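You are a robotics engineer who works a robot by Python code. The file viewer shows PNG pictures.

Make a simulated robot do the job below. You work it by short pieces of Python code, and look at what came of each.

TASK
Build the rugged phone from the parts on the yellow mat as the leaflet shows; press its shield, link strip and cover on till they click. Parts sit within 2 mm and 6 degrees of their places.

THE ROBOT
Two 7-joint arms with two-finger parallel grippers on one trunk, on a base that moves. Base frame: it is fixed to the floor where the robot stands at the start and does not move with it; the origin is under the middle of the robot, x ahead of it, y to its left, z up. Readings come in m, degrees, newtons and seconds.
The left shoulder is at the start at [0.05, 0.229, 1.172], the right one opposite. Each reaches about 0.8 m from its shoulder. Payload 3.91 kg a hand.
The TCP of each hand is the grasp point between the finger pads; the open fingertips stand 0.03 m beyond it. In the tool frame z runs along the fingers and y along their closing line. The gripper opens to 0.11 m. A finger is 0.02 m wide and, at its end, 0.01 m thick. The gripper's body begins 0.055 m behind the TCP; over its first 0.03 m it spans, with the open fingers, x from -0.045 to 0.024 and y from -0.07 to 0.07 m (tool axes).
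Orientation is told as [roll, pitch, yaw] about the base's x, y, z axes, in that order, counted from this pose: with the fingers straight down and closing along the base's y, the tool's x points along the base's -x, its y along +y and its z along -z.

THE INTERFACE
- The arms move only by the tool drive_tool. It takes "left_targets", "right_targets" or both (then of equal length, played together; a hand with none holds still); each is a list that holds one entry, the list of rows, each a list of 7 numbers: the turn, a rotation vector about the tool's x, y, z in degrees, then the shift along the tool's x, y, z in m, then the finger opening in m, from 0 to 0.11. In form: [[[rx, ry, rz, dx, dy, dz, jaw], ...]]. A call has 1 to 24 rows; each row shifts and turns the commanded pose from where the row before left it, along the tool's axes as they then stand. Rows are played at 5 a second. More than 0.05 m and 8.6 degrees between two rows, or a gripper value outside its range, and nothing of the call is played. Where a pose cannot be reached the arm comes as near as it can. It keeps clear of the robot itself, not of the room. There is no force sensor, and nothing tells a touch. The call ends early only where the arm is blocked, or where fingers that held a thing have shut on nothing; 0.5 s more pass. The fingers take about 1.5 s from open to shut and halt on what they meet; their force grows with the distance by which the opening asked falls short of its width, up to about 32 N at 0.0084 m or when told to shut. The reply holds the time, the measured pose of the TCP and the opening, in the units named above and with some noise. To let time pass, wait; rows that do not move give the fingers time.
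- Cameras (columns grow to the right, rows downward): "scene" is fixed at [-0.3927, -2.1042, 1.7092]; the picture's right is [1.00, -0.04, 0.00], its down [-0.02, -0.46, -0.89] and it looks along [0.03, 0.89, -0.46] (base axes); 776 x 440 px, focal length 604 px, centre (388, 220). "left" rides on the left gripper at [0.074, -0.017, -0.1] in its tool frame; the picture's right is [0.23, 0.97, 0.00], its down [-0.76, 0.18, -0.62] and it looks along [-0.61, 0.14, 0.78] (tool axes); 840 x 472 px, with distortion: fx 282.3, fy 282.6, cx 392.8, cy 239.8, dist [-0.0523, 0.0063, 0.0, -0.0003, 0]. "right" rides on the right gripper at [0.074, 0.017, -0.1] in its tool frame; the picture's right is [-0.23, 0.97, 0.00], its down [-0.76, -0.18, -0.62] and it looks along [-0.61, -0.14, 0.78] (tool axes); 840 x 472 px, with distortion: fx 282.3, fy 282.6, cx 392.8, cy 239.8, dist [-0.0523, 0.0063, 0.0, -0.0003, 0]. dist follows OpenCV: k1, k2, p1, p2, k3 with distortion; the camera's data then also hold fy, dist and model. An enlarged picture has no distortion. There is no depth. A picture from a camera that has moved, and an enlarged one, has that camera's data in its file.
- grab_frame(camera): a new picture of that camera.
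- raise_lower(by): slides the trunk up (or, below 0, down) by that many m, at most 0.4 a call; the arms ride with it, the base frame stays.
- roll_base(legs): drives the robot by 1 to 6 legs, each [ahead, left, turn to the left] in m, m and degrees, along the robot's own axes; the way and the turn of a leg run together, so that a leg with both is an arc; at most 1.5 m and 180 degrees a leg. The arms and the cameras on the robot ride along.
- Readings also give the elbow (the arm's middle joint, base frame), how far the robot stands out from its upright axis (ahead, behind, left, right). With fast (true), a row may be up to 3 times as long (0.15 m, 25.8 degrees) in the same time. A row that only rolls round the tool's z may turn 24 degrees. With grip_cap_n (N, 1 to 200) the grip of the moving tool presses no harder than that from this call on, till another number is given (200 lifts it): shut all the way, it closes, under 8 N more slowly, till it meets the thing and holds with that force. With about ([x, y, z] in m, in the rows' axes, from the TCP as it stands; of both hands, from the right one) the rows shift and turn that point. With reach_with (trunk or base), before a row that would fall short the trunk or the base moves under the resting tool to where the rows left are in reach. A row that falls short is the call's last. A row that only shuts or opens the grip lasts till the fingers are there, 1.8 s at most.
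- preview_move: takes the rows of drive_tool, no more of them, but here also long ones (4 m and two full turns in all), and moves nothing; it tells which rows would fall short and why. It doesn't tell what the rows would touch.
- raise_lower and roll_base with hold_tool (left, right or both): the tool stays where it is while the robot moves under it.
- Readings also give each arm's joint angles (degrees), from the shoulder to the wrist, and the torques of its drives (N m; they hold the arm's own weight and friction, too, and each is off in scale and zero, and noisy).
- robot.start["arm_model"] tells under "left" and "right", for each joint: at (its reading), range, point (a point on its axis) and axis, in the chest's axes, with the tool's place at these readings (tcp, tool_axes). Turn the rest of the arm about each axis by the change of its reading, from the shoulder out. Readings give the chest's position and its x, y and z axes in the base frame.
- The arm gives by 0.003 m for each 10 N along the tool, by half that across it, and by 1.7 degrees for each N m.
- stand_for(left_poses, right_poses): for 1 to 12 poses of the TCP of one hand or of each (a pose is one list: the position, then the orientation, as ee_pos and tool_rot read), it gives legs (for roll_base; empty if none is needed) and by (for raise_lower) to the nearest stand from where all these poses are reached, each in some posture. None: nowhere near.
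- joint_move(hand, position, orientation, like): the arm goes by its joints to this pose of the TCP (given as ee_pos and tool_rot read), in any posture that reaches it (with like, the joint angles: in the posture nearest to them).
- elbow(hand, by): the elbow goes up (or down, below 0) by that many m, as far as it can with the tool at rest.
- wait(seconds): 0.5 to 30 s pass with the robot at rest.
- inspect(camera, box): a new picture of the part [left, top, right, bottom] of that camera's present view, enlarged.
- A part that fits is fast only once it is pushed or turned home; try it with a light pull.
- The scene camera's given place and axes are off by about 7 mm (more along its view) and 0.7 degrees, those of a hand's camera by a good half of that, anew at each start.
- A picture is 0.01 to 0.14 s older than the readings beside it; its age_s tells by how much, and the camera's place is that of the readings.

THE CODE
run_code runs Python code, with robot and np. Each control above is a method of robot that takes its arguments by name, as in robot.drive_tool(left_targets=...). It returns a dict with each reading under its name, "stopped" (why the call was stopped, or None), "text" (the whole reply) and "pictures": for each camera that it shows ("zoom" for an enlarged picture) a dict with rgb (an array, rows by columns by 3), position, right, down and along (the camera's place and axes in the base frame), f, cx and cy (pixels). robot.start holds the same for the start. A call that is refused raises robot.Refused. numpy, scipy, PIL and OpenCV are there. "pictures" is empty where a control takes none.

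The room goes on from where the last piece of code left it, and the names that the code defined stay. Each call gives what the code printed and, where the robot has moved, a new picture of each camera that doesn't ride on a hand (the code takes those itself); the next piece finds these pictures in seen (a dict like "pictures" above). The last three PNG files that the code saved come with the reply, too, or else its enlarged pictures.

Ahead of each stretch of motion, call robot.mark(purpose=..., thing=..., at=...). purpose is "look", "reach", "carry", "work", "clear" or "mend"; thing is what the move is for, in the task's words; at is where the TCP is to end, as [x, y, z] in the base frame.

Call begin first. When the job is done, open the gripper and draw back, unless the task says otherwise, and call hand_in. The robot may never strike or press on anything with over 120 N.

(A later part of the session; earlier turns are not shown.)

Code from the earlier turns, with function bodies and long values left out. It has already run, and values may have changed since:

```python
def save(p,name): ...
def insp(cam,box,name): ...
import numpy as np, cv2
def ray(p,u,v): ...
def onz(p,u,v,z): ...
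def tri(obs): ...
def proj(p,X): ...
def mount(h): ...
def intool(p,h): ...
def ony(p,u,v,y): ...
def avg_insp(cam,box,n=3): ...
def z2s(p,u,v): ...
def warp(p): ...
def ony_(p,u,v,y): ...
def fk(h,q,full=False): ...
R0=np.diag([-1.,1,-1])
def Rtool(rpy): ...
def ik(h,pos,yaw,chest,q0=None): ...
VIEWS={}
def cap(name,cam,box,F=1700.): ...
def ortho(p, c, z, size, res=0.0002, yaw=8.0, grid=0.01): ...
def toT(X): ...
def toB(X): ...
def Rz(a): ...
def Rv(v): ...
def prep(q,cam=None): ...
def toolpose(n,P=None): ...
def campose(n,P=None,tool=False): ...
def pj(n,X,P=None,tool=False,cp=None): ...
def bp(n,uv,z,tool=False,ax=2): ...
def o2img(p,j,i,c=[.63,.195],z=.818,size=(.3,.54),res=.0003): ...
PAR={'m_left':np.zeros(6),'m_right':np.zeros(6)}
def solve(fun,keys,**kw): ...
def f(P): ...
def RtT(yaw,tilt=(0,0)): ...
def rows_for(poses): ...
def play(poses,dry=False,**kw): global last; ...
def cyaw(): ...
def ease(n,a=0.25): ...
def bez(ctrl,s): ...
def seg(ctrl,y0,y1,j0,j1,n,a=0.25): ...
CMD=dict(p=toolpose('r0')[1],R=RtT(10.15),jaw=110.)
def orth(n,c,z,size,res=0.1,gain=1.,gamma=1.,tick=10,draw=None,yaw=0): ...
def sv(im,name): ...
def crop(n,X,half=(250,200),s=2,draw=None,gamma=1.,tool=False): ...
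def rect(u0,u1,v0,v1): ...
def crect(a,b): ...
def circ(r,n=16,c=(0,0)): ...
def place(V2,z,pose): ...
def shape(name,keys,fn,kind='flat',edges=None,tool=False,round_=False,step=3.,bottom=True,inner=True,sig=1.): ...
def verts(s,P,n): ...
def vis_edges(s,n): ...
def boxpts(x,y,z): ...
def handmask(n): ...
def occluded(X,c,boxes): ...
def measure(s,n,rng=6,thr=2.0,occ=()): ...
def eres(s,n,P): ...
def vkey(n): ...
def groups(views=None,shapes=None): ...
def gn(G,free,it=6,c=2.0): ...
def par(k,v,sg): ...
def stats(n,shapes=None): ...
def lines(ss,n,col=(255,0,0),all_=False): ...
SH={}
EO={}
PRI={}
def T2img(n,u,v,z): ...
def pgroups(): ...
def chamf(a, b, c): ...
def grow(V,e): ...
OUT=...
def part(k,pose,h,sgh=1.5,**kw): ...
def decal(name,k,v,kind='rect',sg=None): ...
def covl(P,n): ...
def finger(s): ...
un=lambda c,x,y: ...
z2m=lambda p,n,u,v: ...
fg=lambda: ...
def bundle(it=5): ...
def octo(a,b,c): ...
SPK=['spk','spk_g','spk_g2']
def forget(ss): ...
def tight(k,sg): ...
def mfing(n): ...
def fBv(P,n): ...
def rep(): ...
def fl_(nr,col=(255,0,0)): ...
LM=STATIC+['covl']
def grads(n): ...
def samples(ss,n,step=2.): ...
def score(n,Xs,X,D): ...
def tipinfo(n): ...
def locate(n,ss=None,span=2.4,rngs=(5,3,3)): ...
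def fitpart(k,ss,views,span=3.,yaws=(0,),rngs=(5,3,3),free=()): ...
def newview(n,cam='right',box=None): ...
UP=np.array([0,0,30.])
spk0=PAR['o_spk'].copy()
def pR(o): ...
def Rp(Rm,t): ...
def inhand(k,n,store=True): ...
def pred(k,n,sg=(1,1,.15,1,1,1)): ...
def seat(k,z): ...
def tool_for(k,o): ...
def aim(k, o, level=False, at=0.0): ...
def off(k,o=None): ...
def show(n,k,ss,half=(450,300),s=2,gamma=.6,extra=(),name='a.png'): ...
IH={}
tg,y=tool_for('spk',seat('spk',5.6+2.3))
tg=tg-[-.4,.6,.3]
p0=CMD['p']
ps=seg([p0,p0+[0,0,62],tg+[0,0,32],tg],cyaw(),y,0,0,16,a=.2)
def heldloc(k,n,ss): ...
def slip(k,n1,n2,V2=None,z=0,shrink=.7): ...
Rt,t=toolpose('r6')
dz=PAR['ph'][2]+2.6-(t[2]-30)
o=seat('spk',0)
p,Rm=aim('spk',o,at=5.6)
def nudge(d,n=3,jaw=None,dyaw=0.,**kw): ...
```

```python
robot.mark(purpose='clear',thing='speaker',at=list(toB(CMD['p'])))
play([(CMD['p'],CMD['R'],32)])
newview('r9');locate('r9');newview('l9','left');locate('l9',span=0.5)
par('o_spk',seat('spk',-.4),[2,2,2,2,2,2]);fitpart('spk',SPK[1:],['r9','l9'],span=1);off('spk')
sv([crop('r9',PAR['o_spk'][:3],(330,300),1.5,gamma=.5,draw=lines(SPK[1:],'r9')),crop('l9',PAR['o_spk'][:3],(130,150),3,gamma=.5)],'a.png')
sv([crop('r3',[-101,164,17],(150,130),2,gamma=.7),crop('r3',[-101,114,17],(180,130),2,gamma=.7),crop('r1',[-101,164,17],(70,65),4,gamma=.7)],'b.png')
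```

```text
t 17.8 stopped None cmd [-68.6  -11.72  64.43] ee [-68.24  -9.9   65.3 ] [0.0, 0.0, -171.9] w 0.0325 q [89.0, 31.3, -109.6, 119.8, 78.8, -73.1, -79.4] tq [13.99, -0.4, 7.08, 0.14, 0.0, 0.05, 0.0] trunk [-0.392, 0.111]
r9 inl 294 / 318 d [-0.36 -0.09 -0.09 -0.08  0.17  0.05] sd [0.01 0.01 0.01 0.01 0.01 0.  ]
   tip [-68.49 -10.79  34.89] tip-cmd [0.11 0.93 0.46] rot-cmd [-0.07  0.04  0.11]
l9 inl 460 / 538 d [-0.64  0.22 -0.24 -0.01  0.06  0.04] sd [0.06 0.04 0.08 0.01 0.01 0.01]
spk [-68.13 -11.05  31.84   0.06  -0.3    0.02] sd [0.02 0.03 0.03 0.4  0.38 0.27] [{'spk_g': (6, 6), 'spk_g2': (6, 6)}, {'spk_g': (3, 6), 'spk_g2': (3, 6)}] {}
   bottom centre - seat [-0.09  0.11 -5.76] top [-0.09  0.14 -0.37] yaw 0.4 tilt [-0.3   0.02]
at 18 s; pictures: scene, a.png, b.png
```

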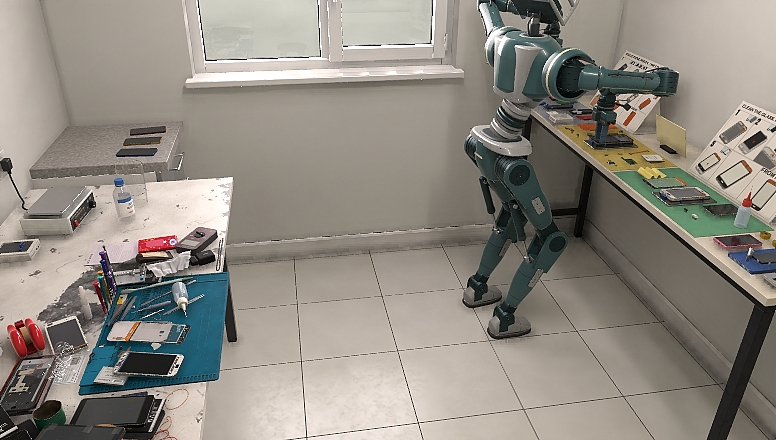

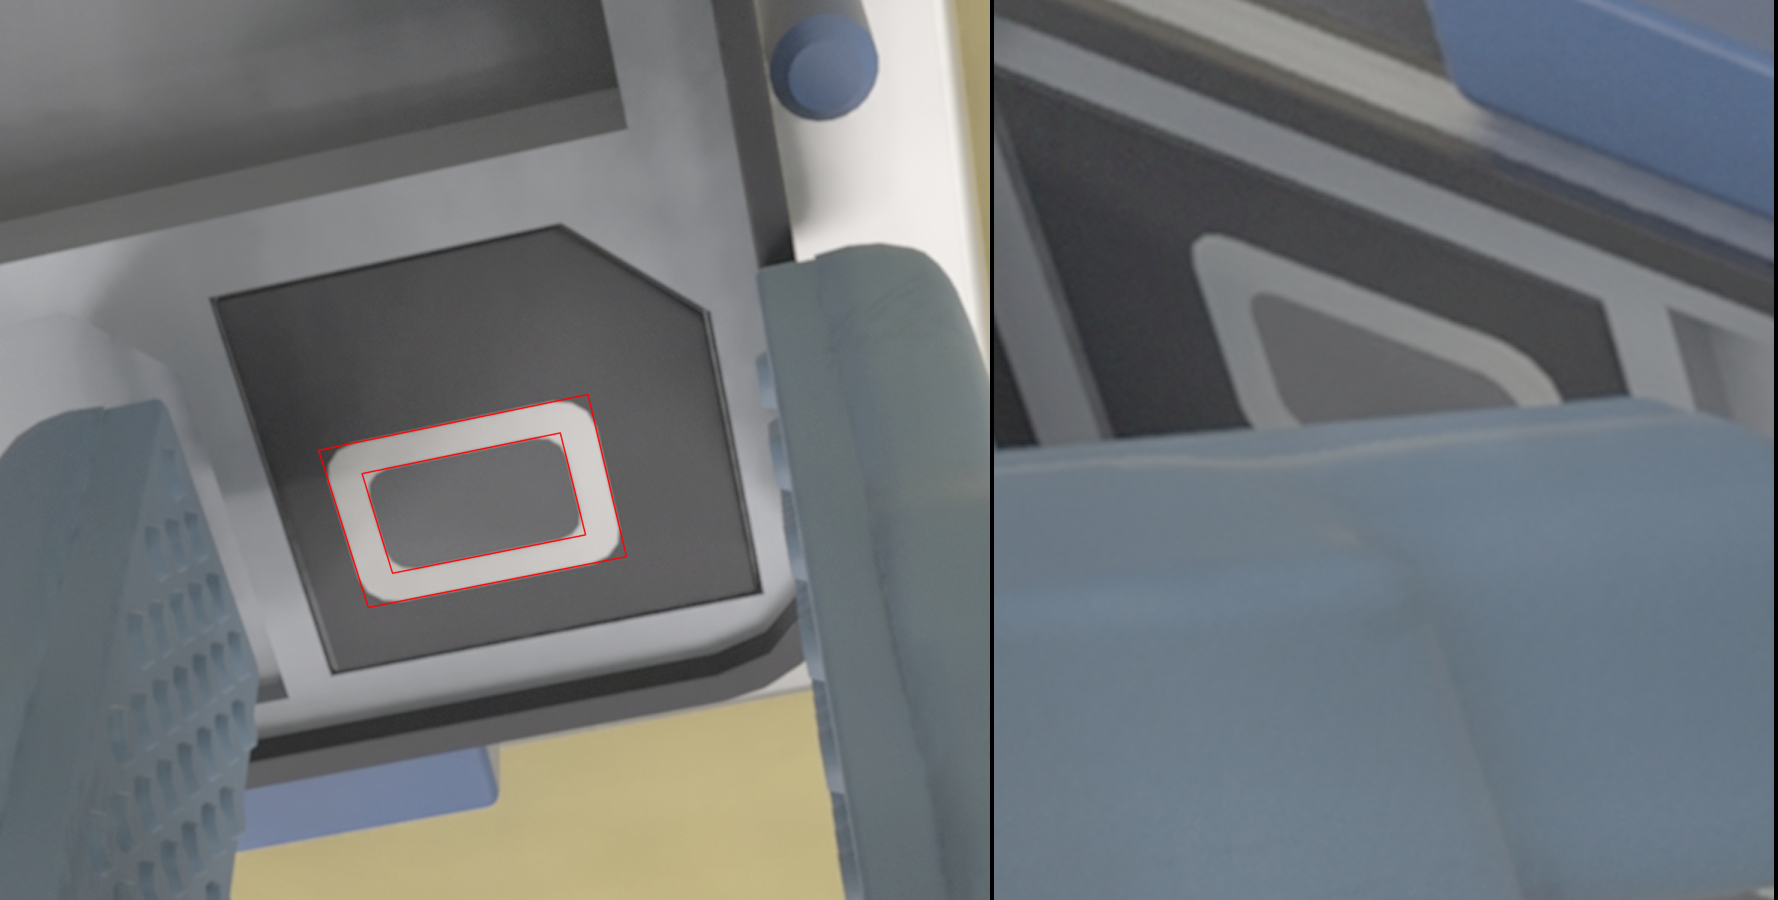

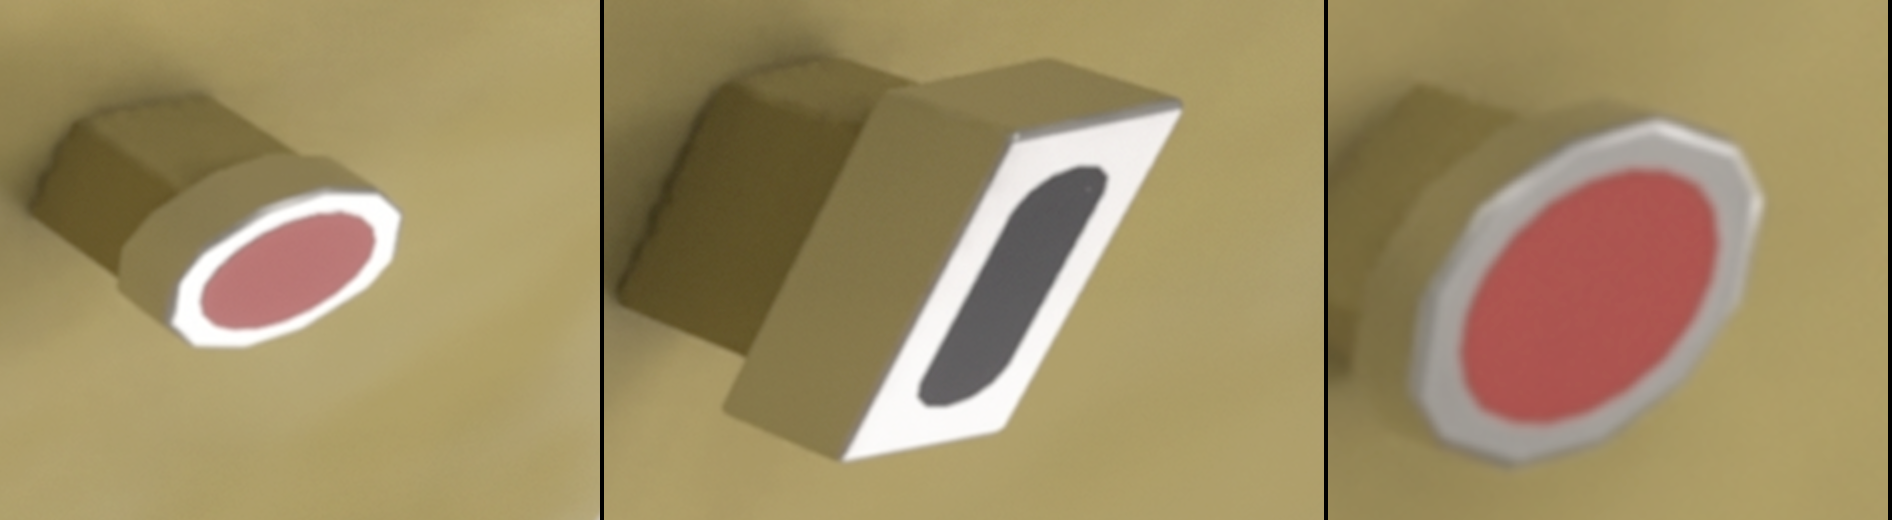

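```python
forget(SPK);SH['pk_spk']['bottom']=False
LM=[s for s in LM if s!='pk_spk']
shape('tp_spk',['ph','clr','pk_spk'],lambda P,n:(SH['pk_spk']['fn'](P,n)[0],None),sig=1.5);SH['tp_spk']['static']=True;LM.append('tp_spk')
def ngon(r,n=12,ph=0):
    t=np.radians(ph)+np.arange(n)*2*np.pi/n;return np.c_[np.cos(t),np.sin(t)]*r
for ph in(15,0):
    OUT['motor']=ngon(5,12,ph)
    for n in('r1','r6','r8','l0','r0'):measure('pk_motor',n,3)
    print(ph,[np.abs(eres('pk_motor',n,PAR)).mean() for n in('r1','r6','r8','l0')])
for k in list(EO):
    if k[0]=='pk_motor':measure(*k,3)
part('motor',np.r_[PAR['p_motor'],-.34],3.4,round_=True);decal('motor_d','motor',[0,0,.05,3.6],'circ',sg=[.01,.01,.1,.5]);MOT=['motor','motor_d']
part('ear',np.r_[PAR['p_ear'],-.34],5.6);decal('ear_d','ear',[0,0,.05,3,10],sg=[.01,.01,.1,.5,.5]);SH['ear_d'].update(round=True,edges=[1,3]);EAR=['ear','ear_d']
vs=['r1','r3','r0','l0','l3']
fitpart('motor',MOT,vs,span=.6,free=['h_motor','motor_d']);fitpart('ear',EAR,vs,span=.6,free=['h_ear','ear_d'])
part('bcam',np.r_[PAR['p_bcam'][:2],12.8,13],5.6);decal('bcam_d','bcam',[0,0,3.6,3.6],'circ',sg=[.1,.1,1,.5]);decal('bcam_e','bcam',[0,0,3.6,2],'circ',sg=[.1,.1,1,.5]);BC=['bcam','bcam_d','bcam_e']
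fitpart('bcam',BC,['r3','r4','r0','l0','l3'],span=1,yaws=(-2,0,2),free=['h_bcam','bcam_d','bcam_e'])
sv([orth('r1',PAR['o_motor'][:2],17.4,(16,16),.03,draw=lines(MOT,'r1'),tick=2),orth('r3',PAR['o_motor'][:2],17.4,(16,16),.03,draw=lines(MOT,'r3'),tick=2),orth('r8',seat('motor',0)[:2],PAR['ph'][2],(26,26),.035,gamma=.6,draw=lines(['pk_motor'],'r8'),tick=2)],'a.png')
sv([crop('r3',PAR['o_ear'][:3],(200,130),2,gamma=.7,draw=lines(EAR,'r3')),crop('r4',PAR['o_bcam'][:3],(130,130),3,gamma=.6,draw=lines(BC,'r4'))],'b.png')
```

```text
15 [np.float64(2.481315810213078), np.float64(1.4302487686723144), np.float64(1.7046367845442214), np.float64(1.0255609545871711)]
0 [np.float64(0.6156182530930822), np.float64(0.6729177095621871), np.float64(0.4079594259999636), np.float64(0.40358475531365023)]
motor [-100.01  164.03   17.37    0.39    0.      0.  ] sd [0.01 0.01 0.02 4.68 0.   0.  ] [{'motor': (11, 16), 'motor_d': (12, 12)}, {'motor': (6, 17), 'motor_d': (12, 12)}, {'motor': (6, 7), 'motor_d': (12, 12)}, {'motor': (10, 10), 'motor_d': (12, 12)}, {'motor': (10, 10), 'motor_d': (12, 12)}] {'h_motor': array([ 3.17, -0.05]), 'motor_d': array([ 0.01, -0.  ,  0.2 ,  3.58])}
ear [-100.33  114.03   19.67   -0.35    0.      0.  ] sd [0.01 0.01 0.01 0.11 0.   0.  ] [{'ear': (13, 17), 'ear_d': (2, 2)}, {'ear': (14, 17), 'ear_d': (2, 2)}, {'ear': (6, 7), 'ear_d': (2, 2)}, {'ear': (16, 17), 'ear_d': (2, 2)}, {'ear': (17, 17), 'ear_d': (2, 2)}] {'h_ear': array([ 5.54, -0.09]), 'ear_d': array([ 0.01, -0.  ,  0.1 ,  3.12, 10.  ])}
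bcam [ -1.11 129.38  13.94  15.85   0.     0.  ] sd [0.01 0.01 0.02 0.15 0.   0.  ] [{'bcam': (14, 20), 'bcam_d': (12, 12), 'bcam_e': (12, 12)}, {'bcam': (16, 19), 'bcam_d': (12, 12), 'bcam_e': (12, 12)}, {'bcam': (17, 17), 'bcam_d': (12, 12), 'bcam_e': (12, 12)}, {'bcam': (18, 20), 'bcam_d': (12, 12), 'bcam_e': (12, 12)}, {'bcam': (17, 20), 'bcam_d': (12, 12), 'bcam_e': (12, 12)}] {'h_bcam': array([ 6.57, -0.07]), 'bcam_d': array([0.01, 0.  , 2.58, 3.47]), 'bcam_e': array([ 0.01, -0.01,  2.7 ,  2.03])}
at 18 s; pictures: a.png, b.png
```

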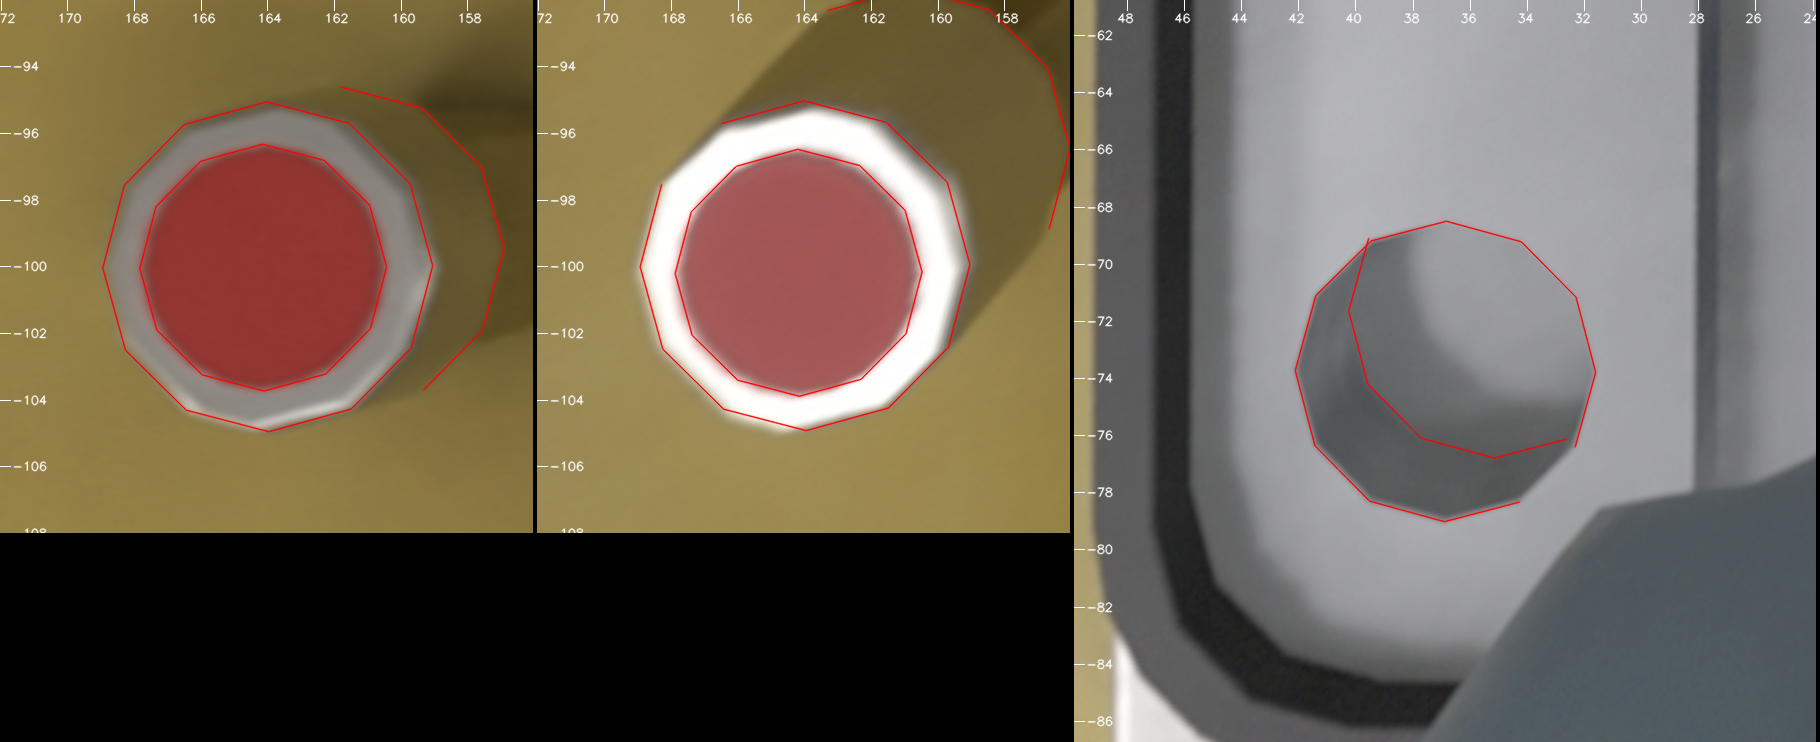

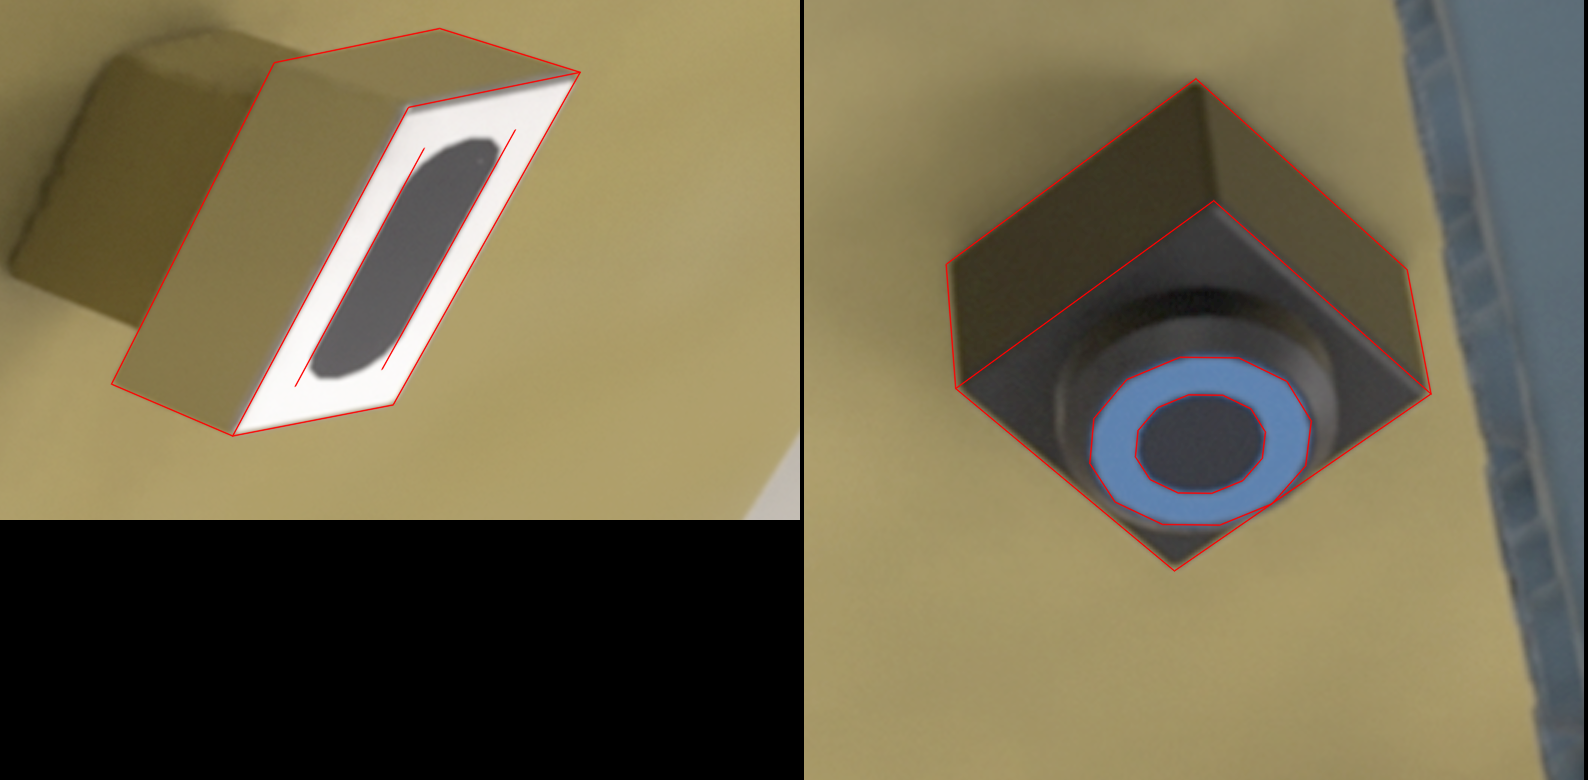

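```python
SH['motor'].update(round=False,step=.7,bottom=True)
PAR['o_motor'][3]=-7;PRI['o_motor'][0][3]=-7
fitpart('motor',MOT,vs,span=0,free=['h_motor','motor_d'])
BIAS=np.array([-.2,.8,.4])
def reach(tip,yaw,jaw,n,up0=20,up1=25,thing='',hold=1,a=.25,dry=False):
    tg=np.array(tip)+UP-BIAS;p0=CMD['p'].copy()
    if not dry: robot.mark(purpose='reach',thing=thing,at=list(toB(tg)))
    ps=seg([p0,p0+[0,0,up0],tg+[0,0,up1],tg+[0,0,up1*.5],tg],cyaw(),yaw,CMD['jaw'],jaw,n,a)
    return play(ps+ps[-1:]*hold,dry=dry)
o=PAR['o_motor']
reach([o[0],o[1],o[2]-1.1],o[3]+165,20,8,up0=35,up1=25,thing='motor')
newview('r10');print(locate('r10',LM+EAR+BC));fitpart('motor',MOT,['r10'],span=1)
show('r10','motor',MOT,half=(300,200),s=3)
```

```text
motor [-100.    164.04   17.3    -2.63    0.      0.  ] sd [0.01 0.01 0.01 0.65 0.   0.  ] [{'motor': (27, 38), 'motor_d': (12, 12)}, {'motor': (20, 36), 'motor_d': (12, 12)}, {'motor': (15, 18), 'motor_d': (12, 12)}, {'motor': (27, 30), 'motor_d': (12, 12)}, {'motor': (28, 30), 'motor_d': (12, 12)}] {'h_motor': array([ 3.07, -0.01]), 'motor_d': array([ 0.01, -0.01,  0.25,  3.59])}
Traceback (most recent call last):
  File "code40", line 11, in <module>
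    reach([o[0],o[1],o[2]-1.1],o[3]+165,20,8,up0=35,up1=25,thing='motor')
    ~~~~~^^^^^^^^^^^^^^^^^^^^^^^^^^^^^^^^^^^^^^^^^^^^^^^^^^^^^^^^^^^^^^^^
  File "code40", line 9, in reach
    return play(ps+ps[-1:]*hold,dry=dry)
Refused: row 4 steps farther than a row can; nothing moved
at 18 s; pictures: scene
```

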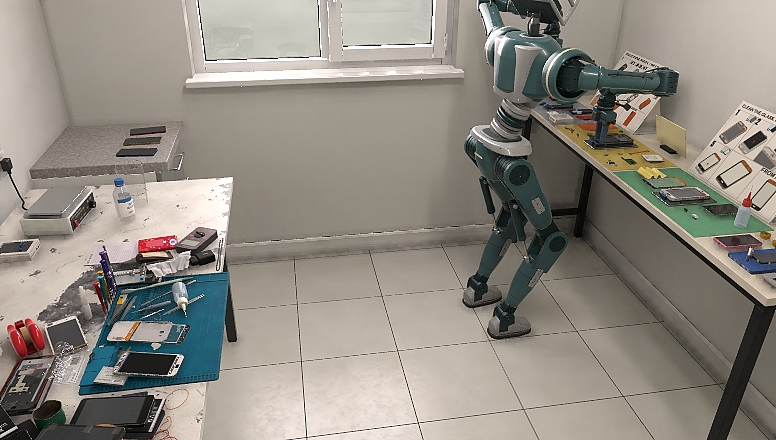

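```python
def autoseg(ctrl,y0,y1,j0,j1,a=.25,vmax=42,nmin=4):
    for n in range(nmin,25):
        ps=seg(ctrl,y0,y1,j0,j1,n,a);P=np.array([ctrl[0]]+[p[0] for p in ps])
        if np.linalg.norm(np.diff(P,axis=0),axis=1).max()<vmax and np.diff(np.r_[0,ease(n,a)]).max()*abs(y1-y0)<8.4: break
    return ps
def reach(tip,yaw,jaw,up0=20,up1=25,thing='',hold=1,a=.25,dry=False):
    tg=np.array(tip)+UP-BIAS;p0=CMD['p'].copy()
    if not dry: robot.mark(purpose='reach',thing=thing,at=list(toB(tg)))
    ps=autoseg([p0,p0+[0,0,up0],tg+[0,0,up1],tg+[0,0,up1*.5],tg],cyaw(),yaw,CMD['jaw'],jaw,a)
    return play(ps+ps[-1:]*hold,dry=dry)
o=PAR['o_motor'];o[3]=-5
reach([o[0],o[1],o[2]-1.1],o[3]+165,20,up0=35,up1=25,thing='motor')
newview('r10');print(locate('r10',LM+EAR+BC));fitpart('motor',MOT,['r10'],span=1)
show('r10','motor',MOT,half=(300,200),s=3)
```

```text
t 20.3 stopped None cmd [-99.8  163.24  45.8 ] ee [-100.64  165.52   46.9 ] [0.2, -0.1, 168.0] w 0.0206 q [82.7, -1.7, -104.7, 92.9, 82.0, -76.1, -53.3] tq [14.64, -1.14, 7.77, 0.1, 0.0, -0.01, 0.0] trunk [-0.392, 0.111]
r10 inl 79 / 89 d [-0.18 -0.53 -0.58 -0.01  0.07  0.06] sd [0.02 0.01 0.02 0.01 0.02 0.  ]
   tip [-100.39  164.43   16.78] tip-cmd [-0.58  1.19  0.98] rot-cmd [-0.2   0.21 -0.04]
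{'sNL': (12, 12), 'mat': (23, 23), 'pS': (8, 8), 'covl': (23, 29), 'ear': (11, 15), 'ear_d': (2, 2)}
motor [-100.03  164.08   17.15    0.31    0.      0.  ] sd [0.1  0.07 0.21 1.27 0.   0.  ] [{'motor': (22, 32), 'motor_d': (12, 12)}] {}
at 20 s; pictures: scene, a.png
```

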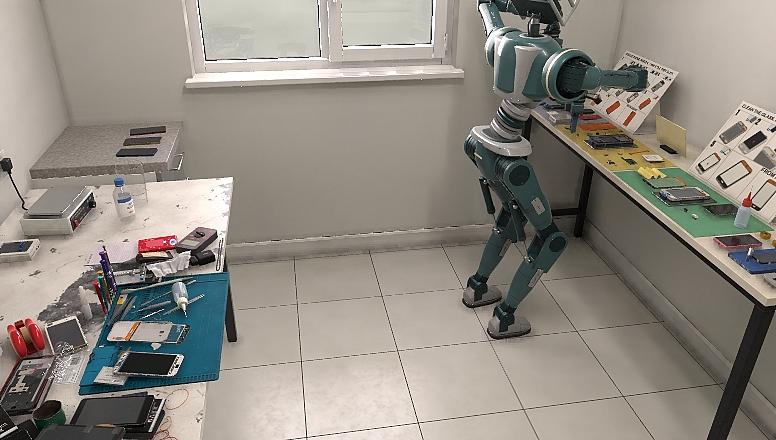

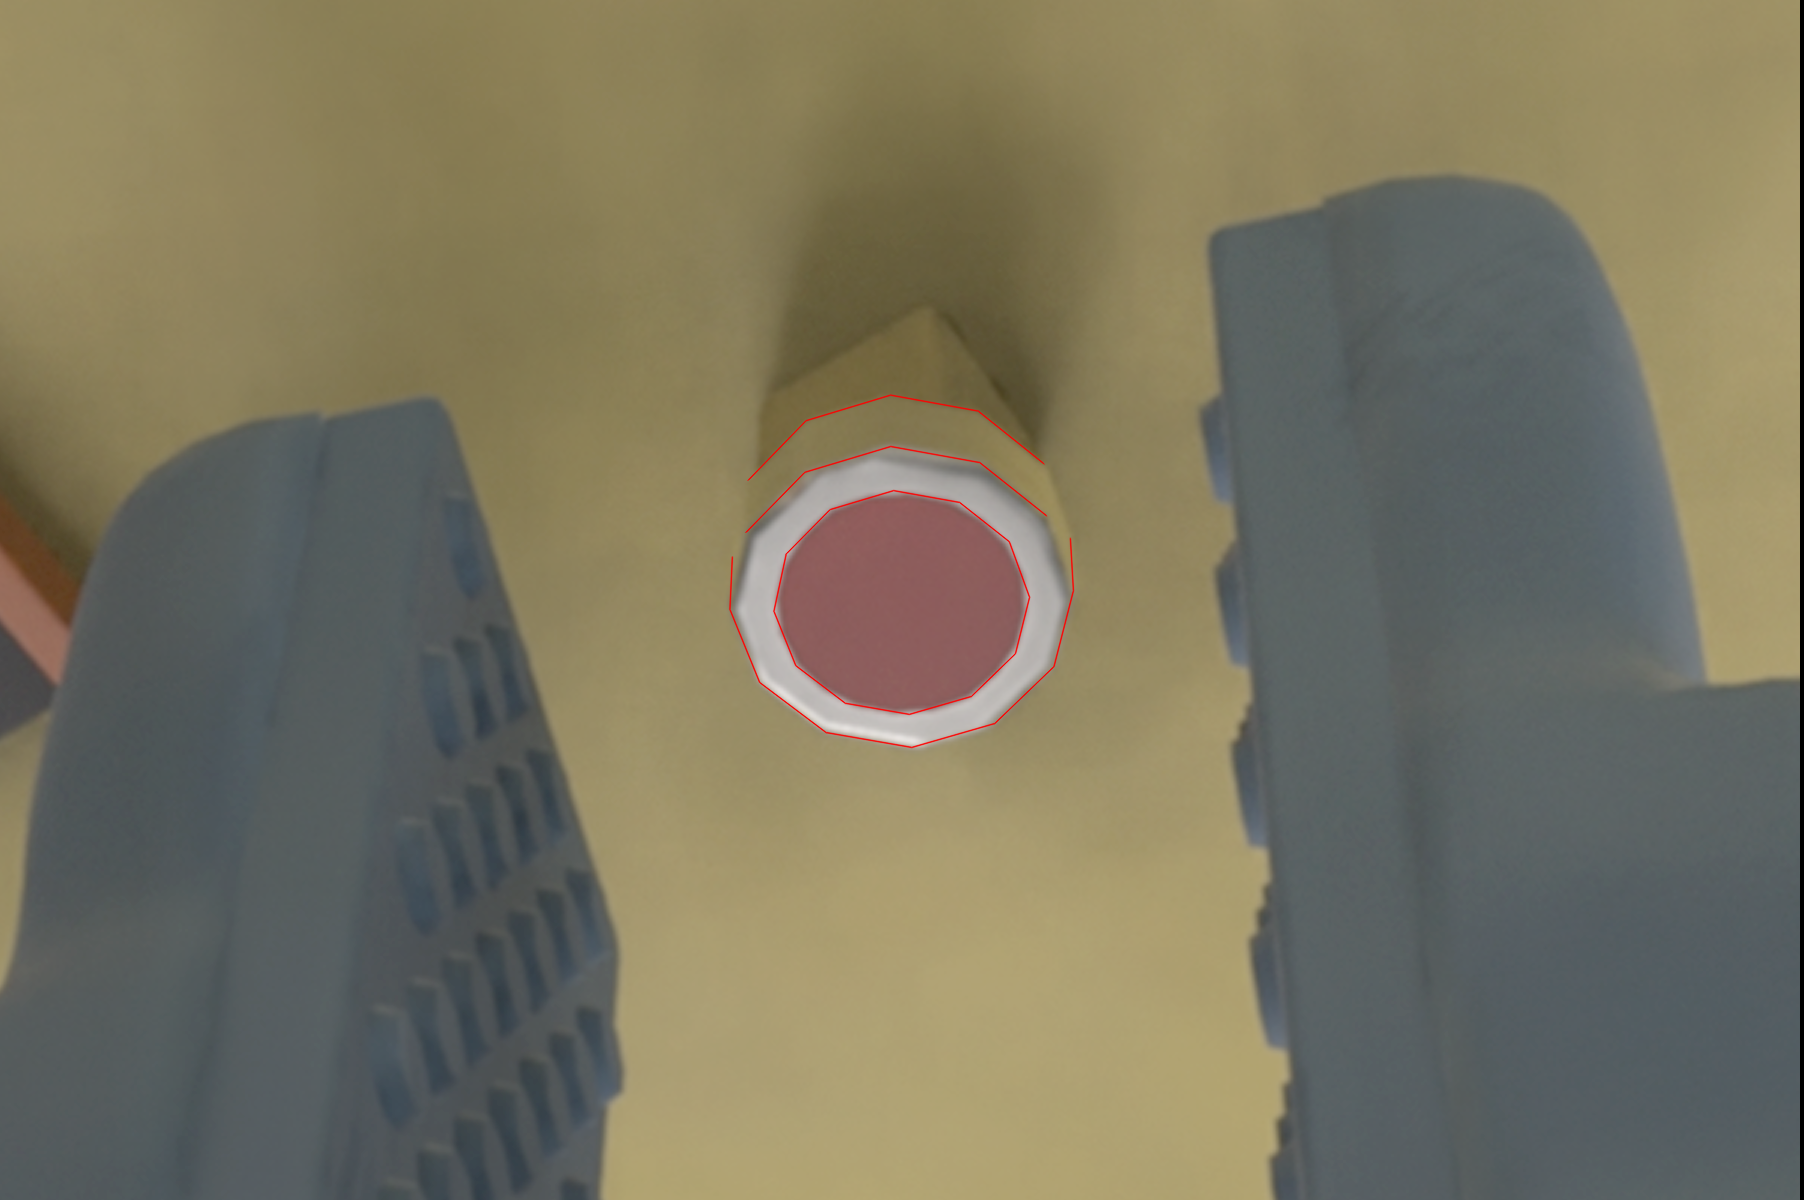

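```python
par('o_motor',[-100,164.04,17.4,-.34,0,0],[1,1,1,0,0,0]);PAR['motor_d'][2]=.15;PAR['h_motor'][:]=[3.3,-.05];SH['motor']['sig']=3
fitpart('motor',['motor_d'],vs+['r10'],span=0)
def tipnow(n): Rt,t=toolpose(n);return t+30*Rt[:,2]
def yawnow(n):
    r=toolpose(n)[0];y=np.degrees(np.arctan2(-r[1,0],-r[0,0]));return y+360 if y<-120 else y
def grasp(n,tip,yaw,cap_=10):
    d=np.array(tip)-tipnow(n);dy=(yaw-yawnow(n)+180)%360-180;print('corr',d,dy);p=CMD['p']+d;Rm=Rz(dy)@CMD['R'];assert abs(dy)<8 and np.linalg.norm(d)<8
    return play([(p,Rm,CMD['jaw']),(p,Rm,0)],grip_cap_n=cap_)
o=PAR['o_motor'].copy();forget(MOT)
grasp('r10',o[:3]-[0,0,1.25],164.7,8)
newview('r11');locate('r11',LM+EAR);par('o_motor',o,[1,1,.05,0,3,3]);fitpart('motor',['motor_d'],['r11'],span=1);inhand('motor','r11')
show('r11','motor',MOT,half=(300,200),s=3)
```

```text
motor [-99.98 164.04  17.41  -0.34   0.     0.  ] sd [0.01 0.01 0.01 0.   0.   0.  ] [{'motor_d': (12, 12)}, {'motor_d': (12, 12)}, {'motor_d': (12, 12)}, {'motor_d': (12, 12)}, {'motor_d': (12, 12)}, {'motor_d': (12, 12)}] {}
corr [ 0.4  -0.4  -0.62] 4.737967630900556
t 21.5 stopped None cmd [-99.4  162.84  45.18] ee [-100.22  164.25   46.  ] [0.1, -0.1, 172.5] w 0.009 q [83.4, -1.9, -105.6, 92.7, 82.6, -75.2, -57.8] tq [15.32, -1.16, 7.93, -0.18, 0.04, -0.01, -0.01] trunk [-0.392, 0.111]
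r11 inl 86 / 103 d [ 0.44  0.21  0.21 -0.   -0.05  0.02] sd [0.01 0.02 0.02 0.01 0.02 0.  ]
   tip [-99.66 164.24  16.1 ] tip-cmd [-0.26  1.39  0.92] rot-cmd [-0.2   0.2  -0.23]
motor [-100.81  164.73   17.41   -0.34    1.11    1.26] sd [0.07 0.08 0.05 0.   2.39 2.05] [{'motor_d': (3, 3)}] {}
   in hand [  -1.24   -0.17   -1.31 -164.85   -0.98   -1.37]
at 22 s; pictures: scene, a.png
```

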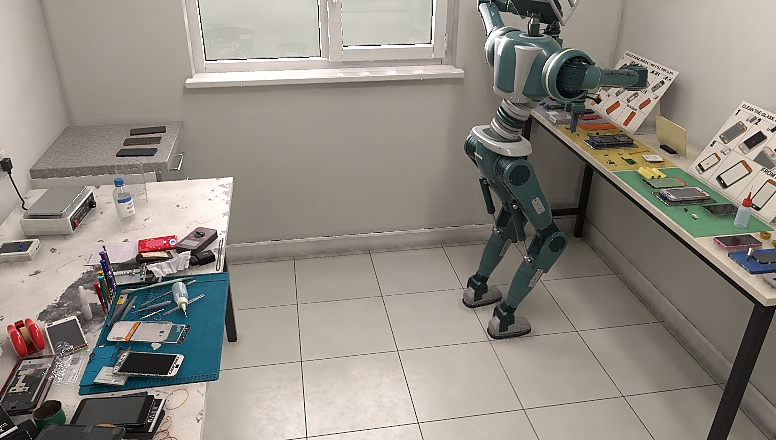

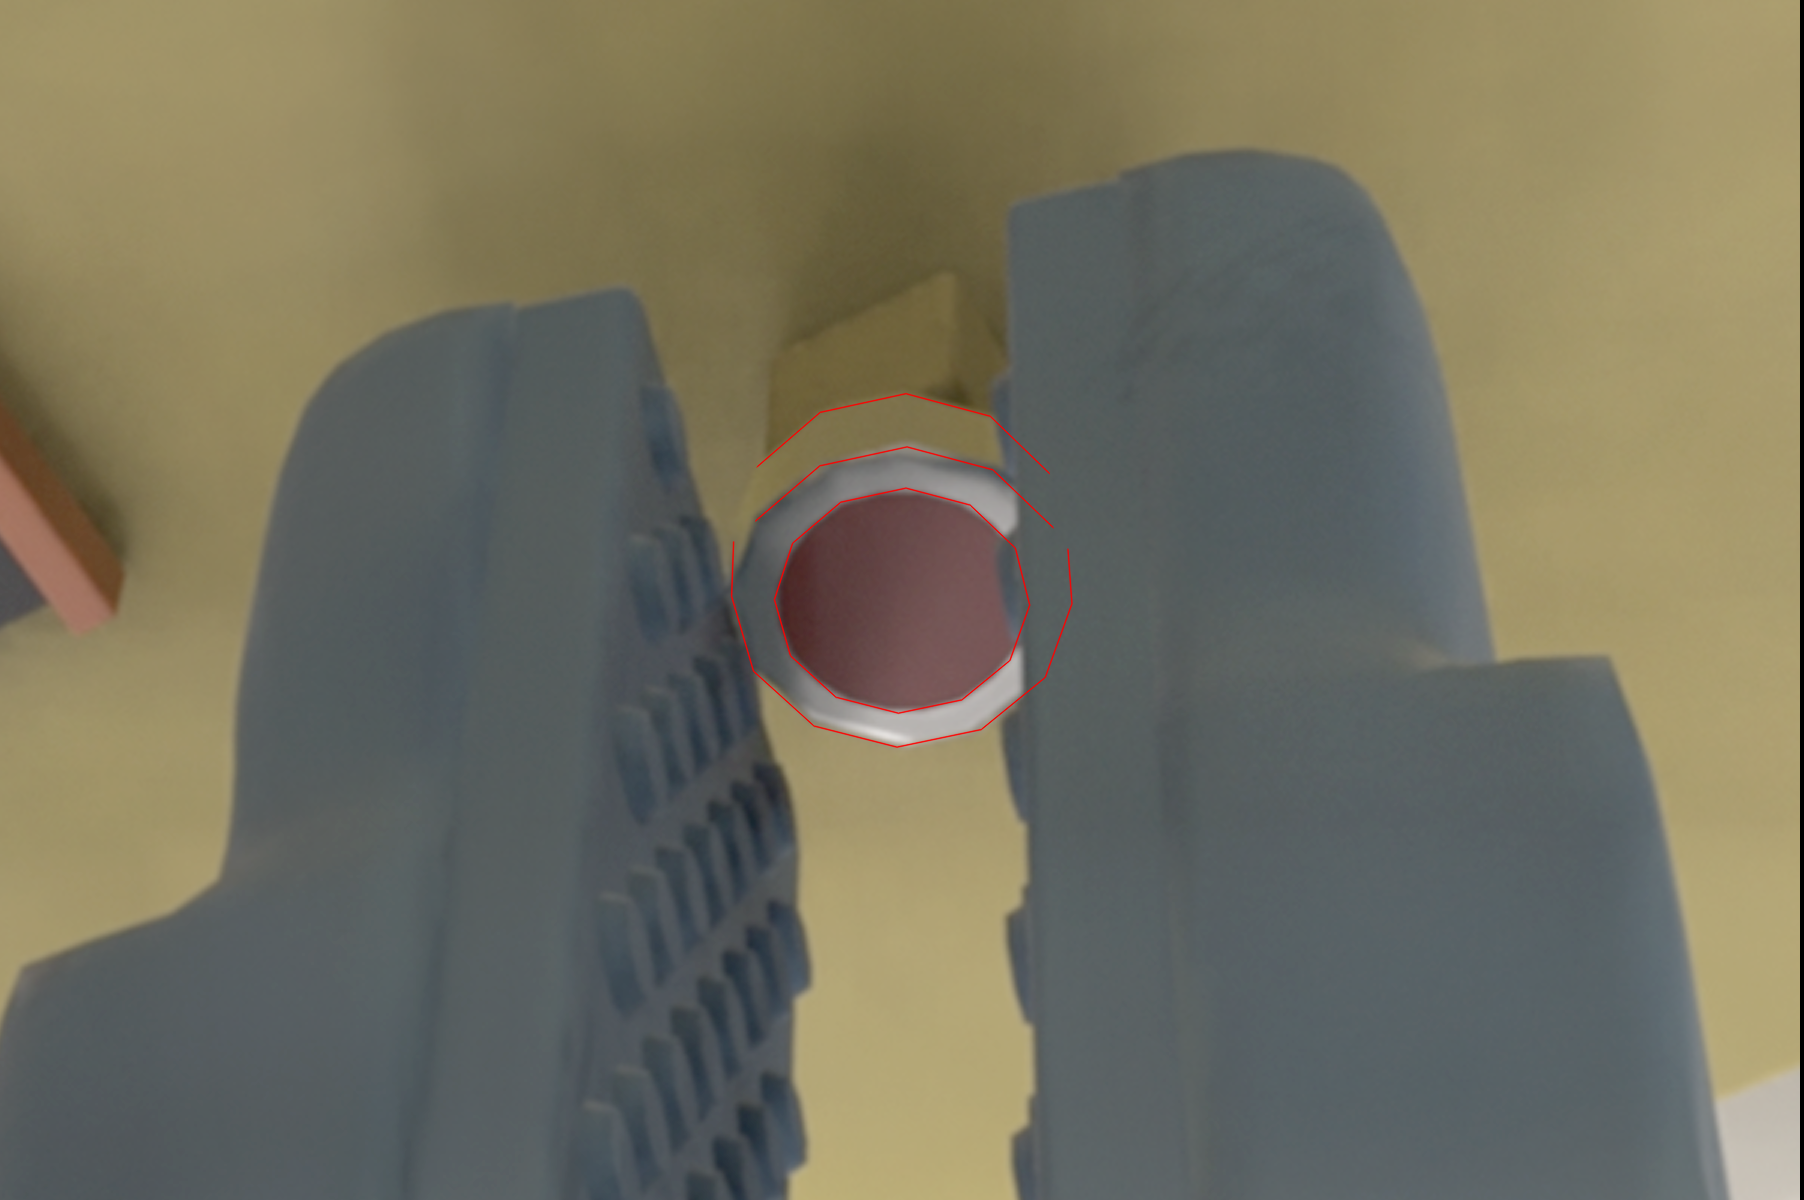

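```python
src=open('edge.py').read()
src=src.replace("(boxpts((-11,11),(s*(w-.7),s*(w+12)),(31,10)),boxpts((-12.5,12.5),(s*(w+3),s*(w+18)),(18,-50)),boxpts((-11,11),(s*(w-.7),s*(w+5)),(31,-55)))",
"(boxpts((-10.2,10.2),(s*(w+.2),s*(w+12)),(30.3,10)),boxpts((-11.5,11.5),(s*(w+3),s*(w+18)),(14,-50)),boxpts((-10.2,10.2),(s*(w+.2),s*(w+5)),(30.3,-55)))")
open('edge.py','w').write(src);exec(src)
VIEWS['r11'].pop('mask');mfing('r11');print(PAR['w_r11'],stats('r11',['fA','fB0','fBv']))
par('o_motor',np.r_[PAR['o_motor'][:4],0,0],[1,1,.5,0,3,3]);fitpart('motor',['motor_d'],['r11'],span=0);inhand('motor','r11')
newview('l11','left');locate('l11',span=.5)
sv([crop('l11',PAR['o_motor'][:3],(110,100),5,gamma=.6,draw=lines(MOT,'l11')+fl_('r11',(0,255,0)))],'a.png')
```

```text
[8.89] {'fA': (18, 22), 'fB0': (2, 2), 'fBv': (3, 3)}
motor [-100.78  164.71   17.49   -0.34    0.82    1.78] sd [0.24 0.14 0.47 0.   0.98 0.78] [{'motor_d': (8, 8)}] {}
   in hand [  -1.21   -0.15   -1.39 -164.84   -0.56   -1.8 ]
l11 inl 234 / 509 d [-0.49  0.21 -0.18 -0.02  0.1   0.03] sd [0.09 0.07 0.12 0.01 0.01 0.01]
at 22 s; pictures: a.png
```

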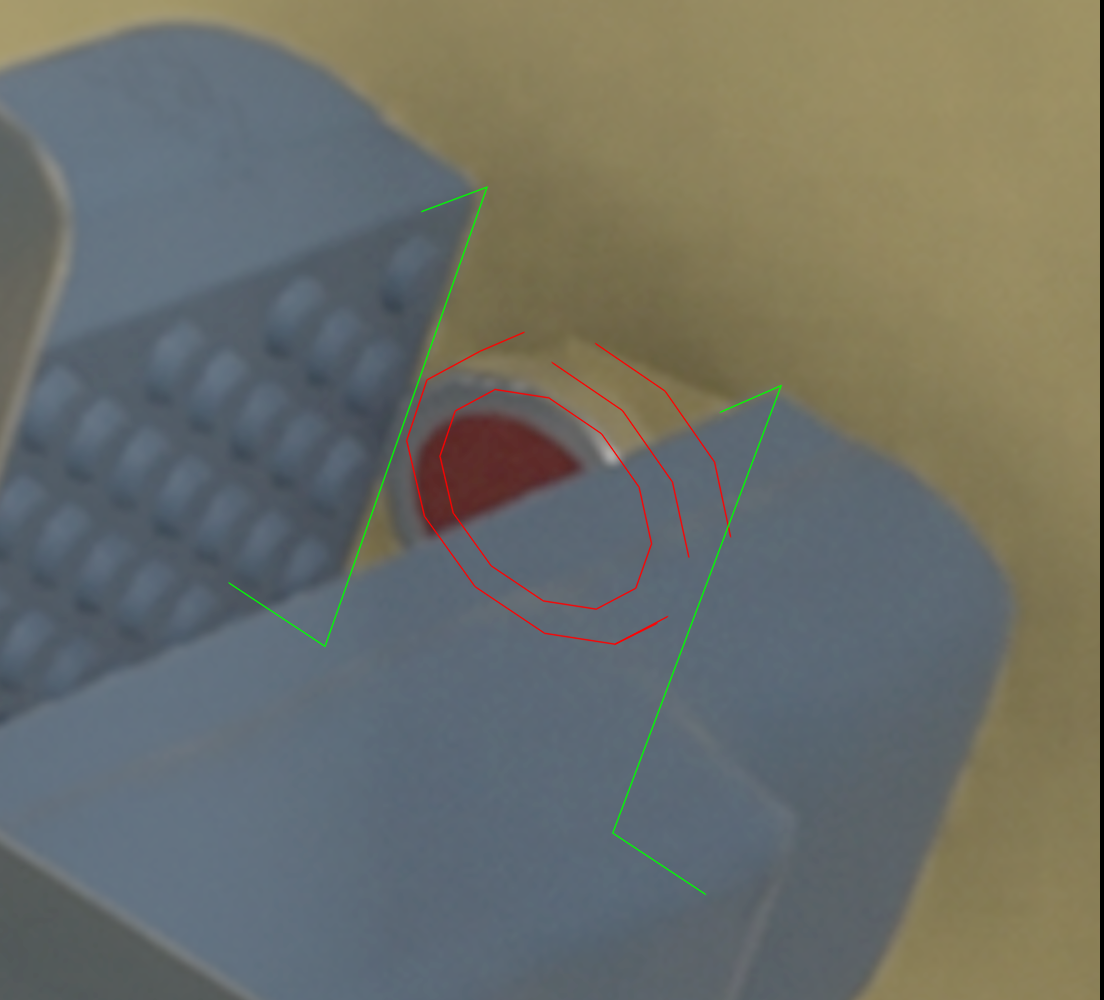

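```python
def maskright(nl,nr):
    q=VIEWS[nl];m=handmask(nl);Rt,t=toolpose(nr);w=PAR['w_'+nr][0]/2;Bs=[boxpts((-45,25),(-72,72),(-54,-130)),boxpts((-45,95),(-45,45),(-80,-230))]
    for s in(-1,1): Bs+=[boxpts((-10.2,10.2),(s*(w+.2),s*(w+11.5)),(30.3,10)),boxpts((-11.5,11.5),(s*(w+3),s*(w+18)),(14,-55)),boxpts((-10.2,10.2),(s*(w+.2),s*(w+5)),(30.3,-55))]
    for B in Bs[2:]: cv2.fillConvexPoly(m,cv2.convexHull(np.int32(pj(nl,B@Rt.T+t))),1)
    q['mask']=m
maskright('l11','r11')
c=campose('r11')[1];o=PAR['o_motor'];o[:3]+=(c-o[:3])/(c-o[:3])[2]*1.3
par('o_motor',np.r_[o[:4],0,0],[2,2,2,0,5,5]);fitpart('motor',['motor_d'],['r11','l11'],span=0);inhand('motor','r11')
sv([crop('l11',PAR['o_motor'][:3],(80,80),5,gamma=.6,draw=lines(MOT,'l11')+fl_('r11',(0,255,0))),crop('r11',PAR['o_motor'][:3],(100,80),5,gamma=.6,draw=lines(MOT,'r11'))],'a.png')
```

```text
motor [-100.12  164.33   18.77   -0.34    0.23    0.89] sd [0.03 0.03 0.06 0.   0.95 0.69] [{'motor_d': (8, 8)}, {'motor_d': (3, 3)}] {}
   in hand [  -0.48    0.05   -2.68 -164.85   -0.23   -0.78]
at 22 s; pictures: a.png
```

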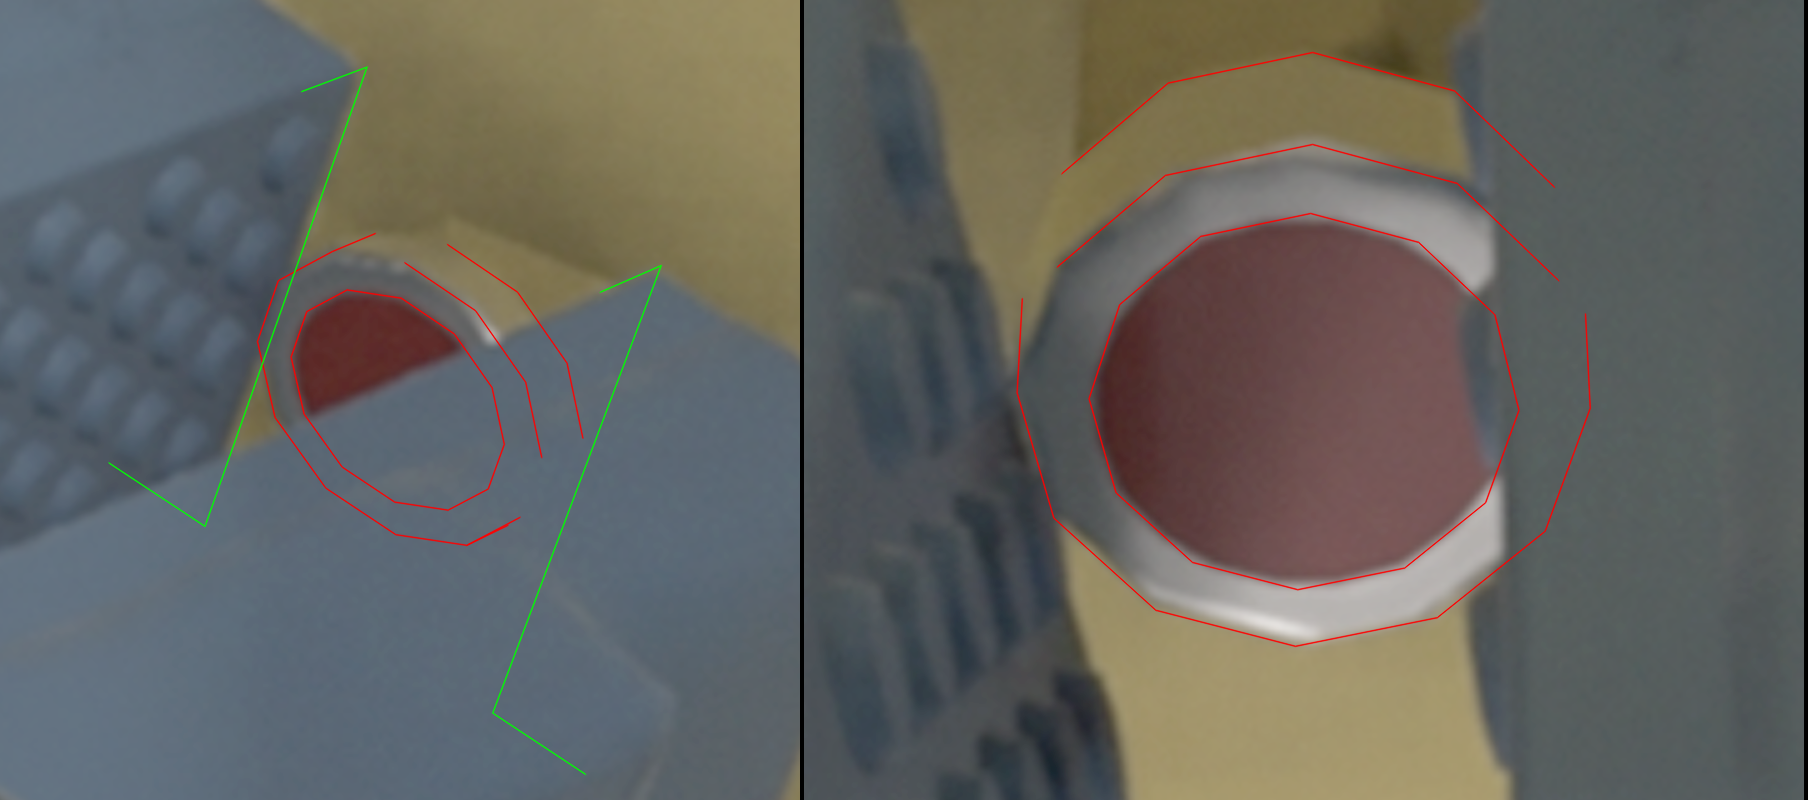

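```python
PAR['o_motor'][4:]=[.1,.4];inhand('motor','r11');forget(MOT)
def carry(k,o,up0=45,up1=25,thing='',hold=2,a=.22,bias=None,dry=False,vmax=42):
    tg,y=tool_for(k,o);tg=tg-(BIAS if bias is None else bias);p0=CMD['p'].copy()
    if not dry: robot.mark(purpose='carry',thing=thing,at=list(toB(tg)))
    ps=autoseg([p0,p0+[0,0,up0*.6],p0+[0,0,up0],tg+[0,0,up1],tg+[0,0,up1*.4],tg],cyaw(),y,0,0,a,vmax=vmax)
    return play(ps+ps[-1:]*hold,dry=dry)
carry('motor',seat('motor',2.68+2.3+1.6),up0=42,up1=18,thing='motor',bias=np.array([-.2,1.,.6]))
newview('r12');locate('r12');slip('motor','r11','r12',shrink=.4);heldloc('motor','r12',MOT)
show('r12','motor',MOT,half=(300,200),s=3,extra=['pk_motor'])
```

```text
in hand [  -0.48    0.05   -2.68 -164.85   -0.24   -0.27]
t 23.6 stopped None cmd [-73.08  35.78  65.51] ee [-74.66  37.15  66.5 ] [0.1, -0.1, 172.5] w 0.009 q [88.5, 22.2, -107.4, 114.3, 81.2, -74.4, -60.9] tq [14.53, -1.4, 7.53, -0.04, 0.04, -0.05, 0.02] trunk [-0.392, 0.111]
r12 inl 275 / 289 d [ 0.1   0.43  0.42 -0.08  0.14  0.14] sd [0.01 0.01 0.01 0.01 0.01 0.  ]
   tip [-73.69  36.55  36.31] tip-cmd [-0.61  0.77  0.8 ] rot-cmd [-0.16  0.25  0.02]
   slip (part axes) [-0.01 -0.02] rot -0.75 cc 0.94
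r12 inl 273 / 283 d [ 0.1   0.43  0.42 -0.08  0.14  0.14] sd [0.01 0.01 0.01 0.01 0.01 0.  ]
   tip [-73.69  36.55  36.31] tip-cmd [-0.61  0.77  0.8 ] rot-cmd [-0.16  0.25  0.02]
   bottom centre - seat [-0.42 -0.22  3.48] top [-0.4  -0.22  6.78] yaw 0.02 tilt [0.14 0.45]
at 24 s; pictures: scene, a.png
```

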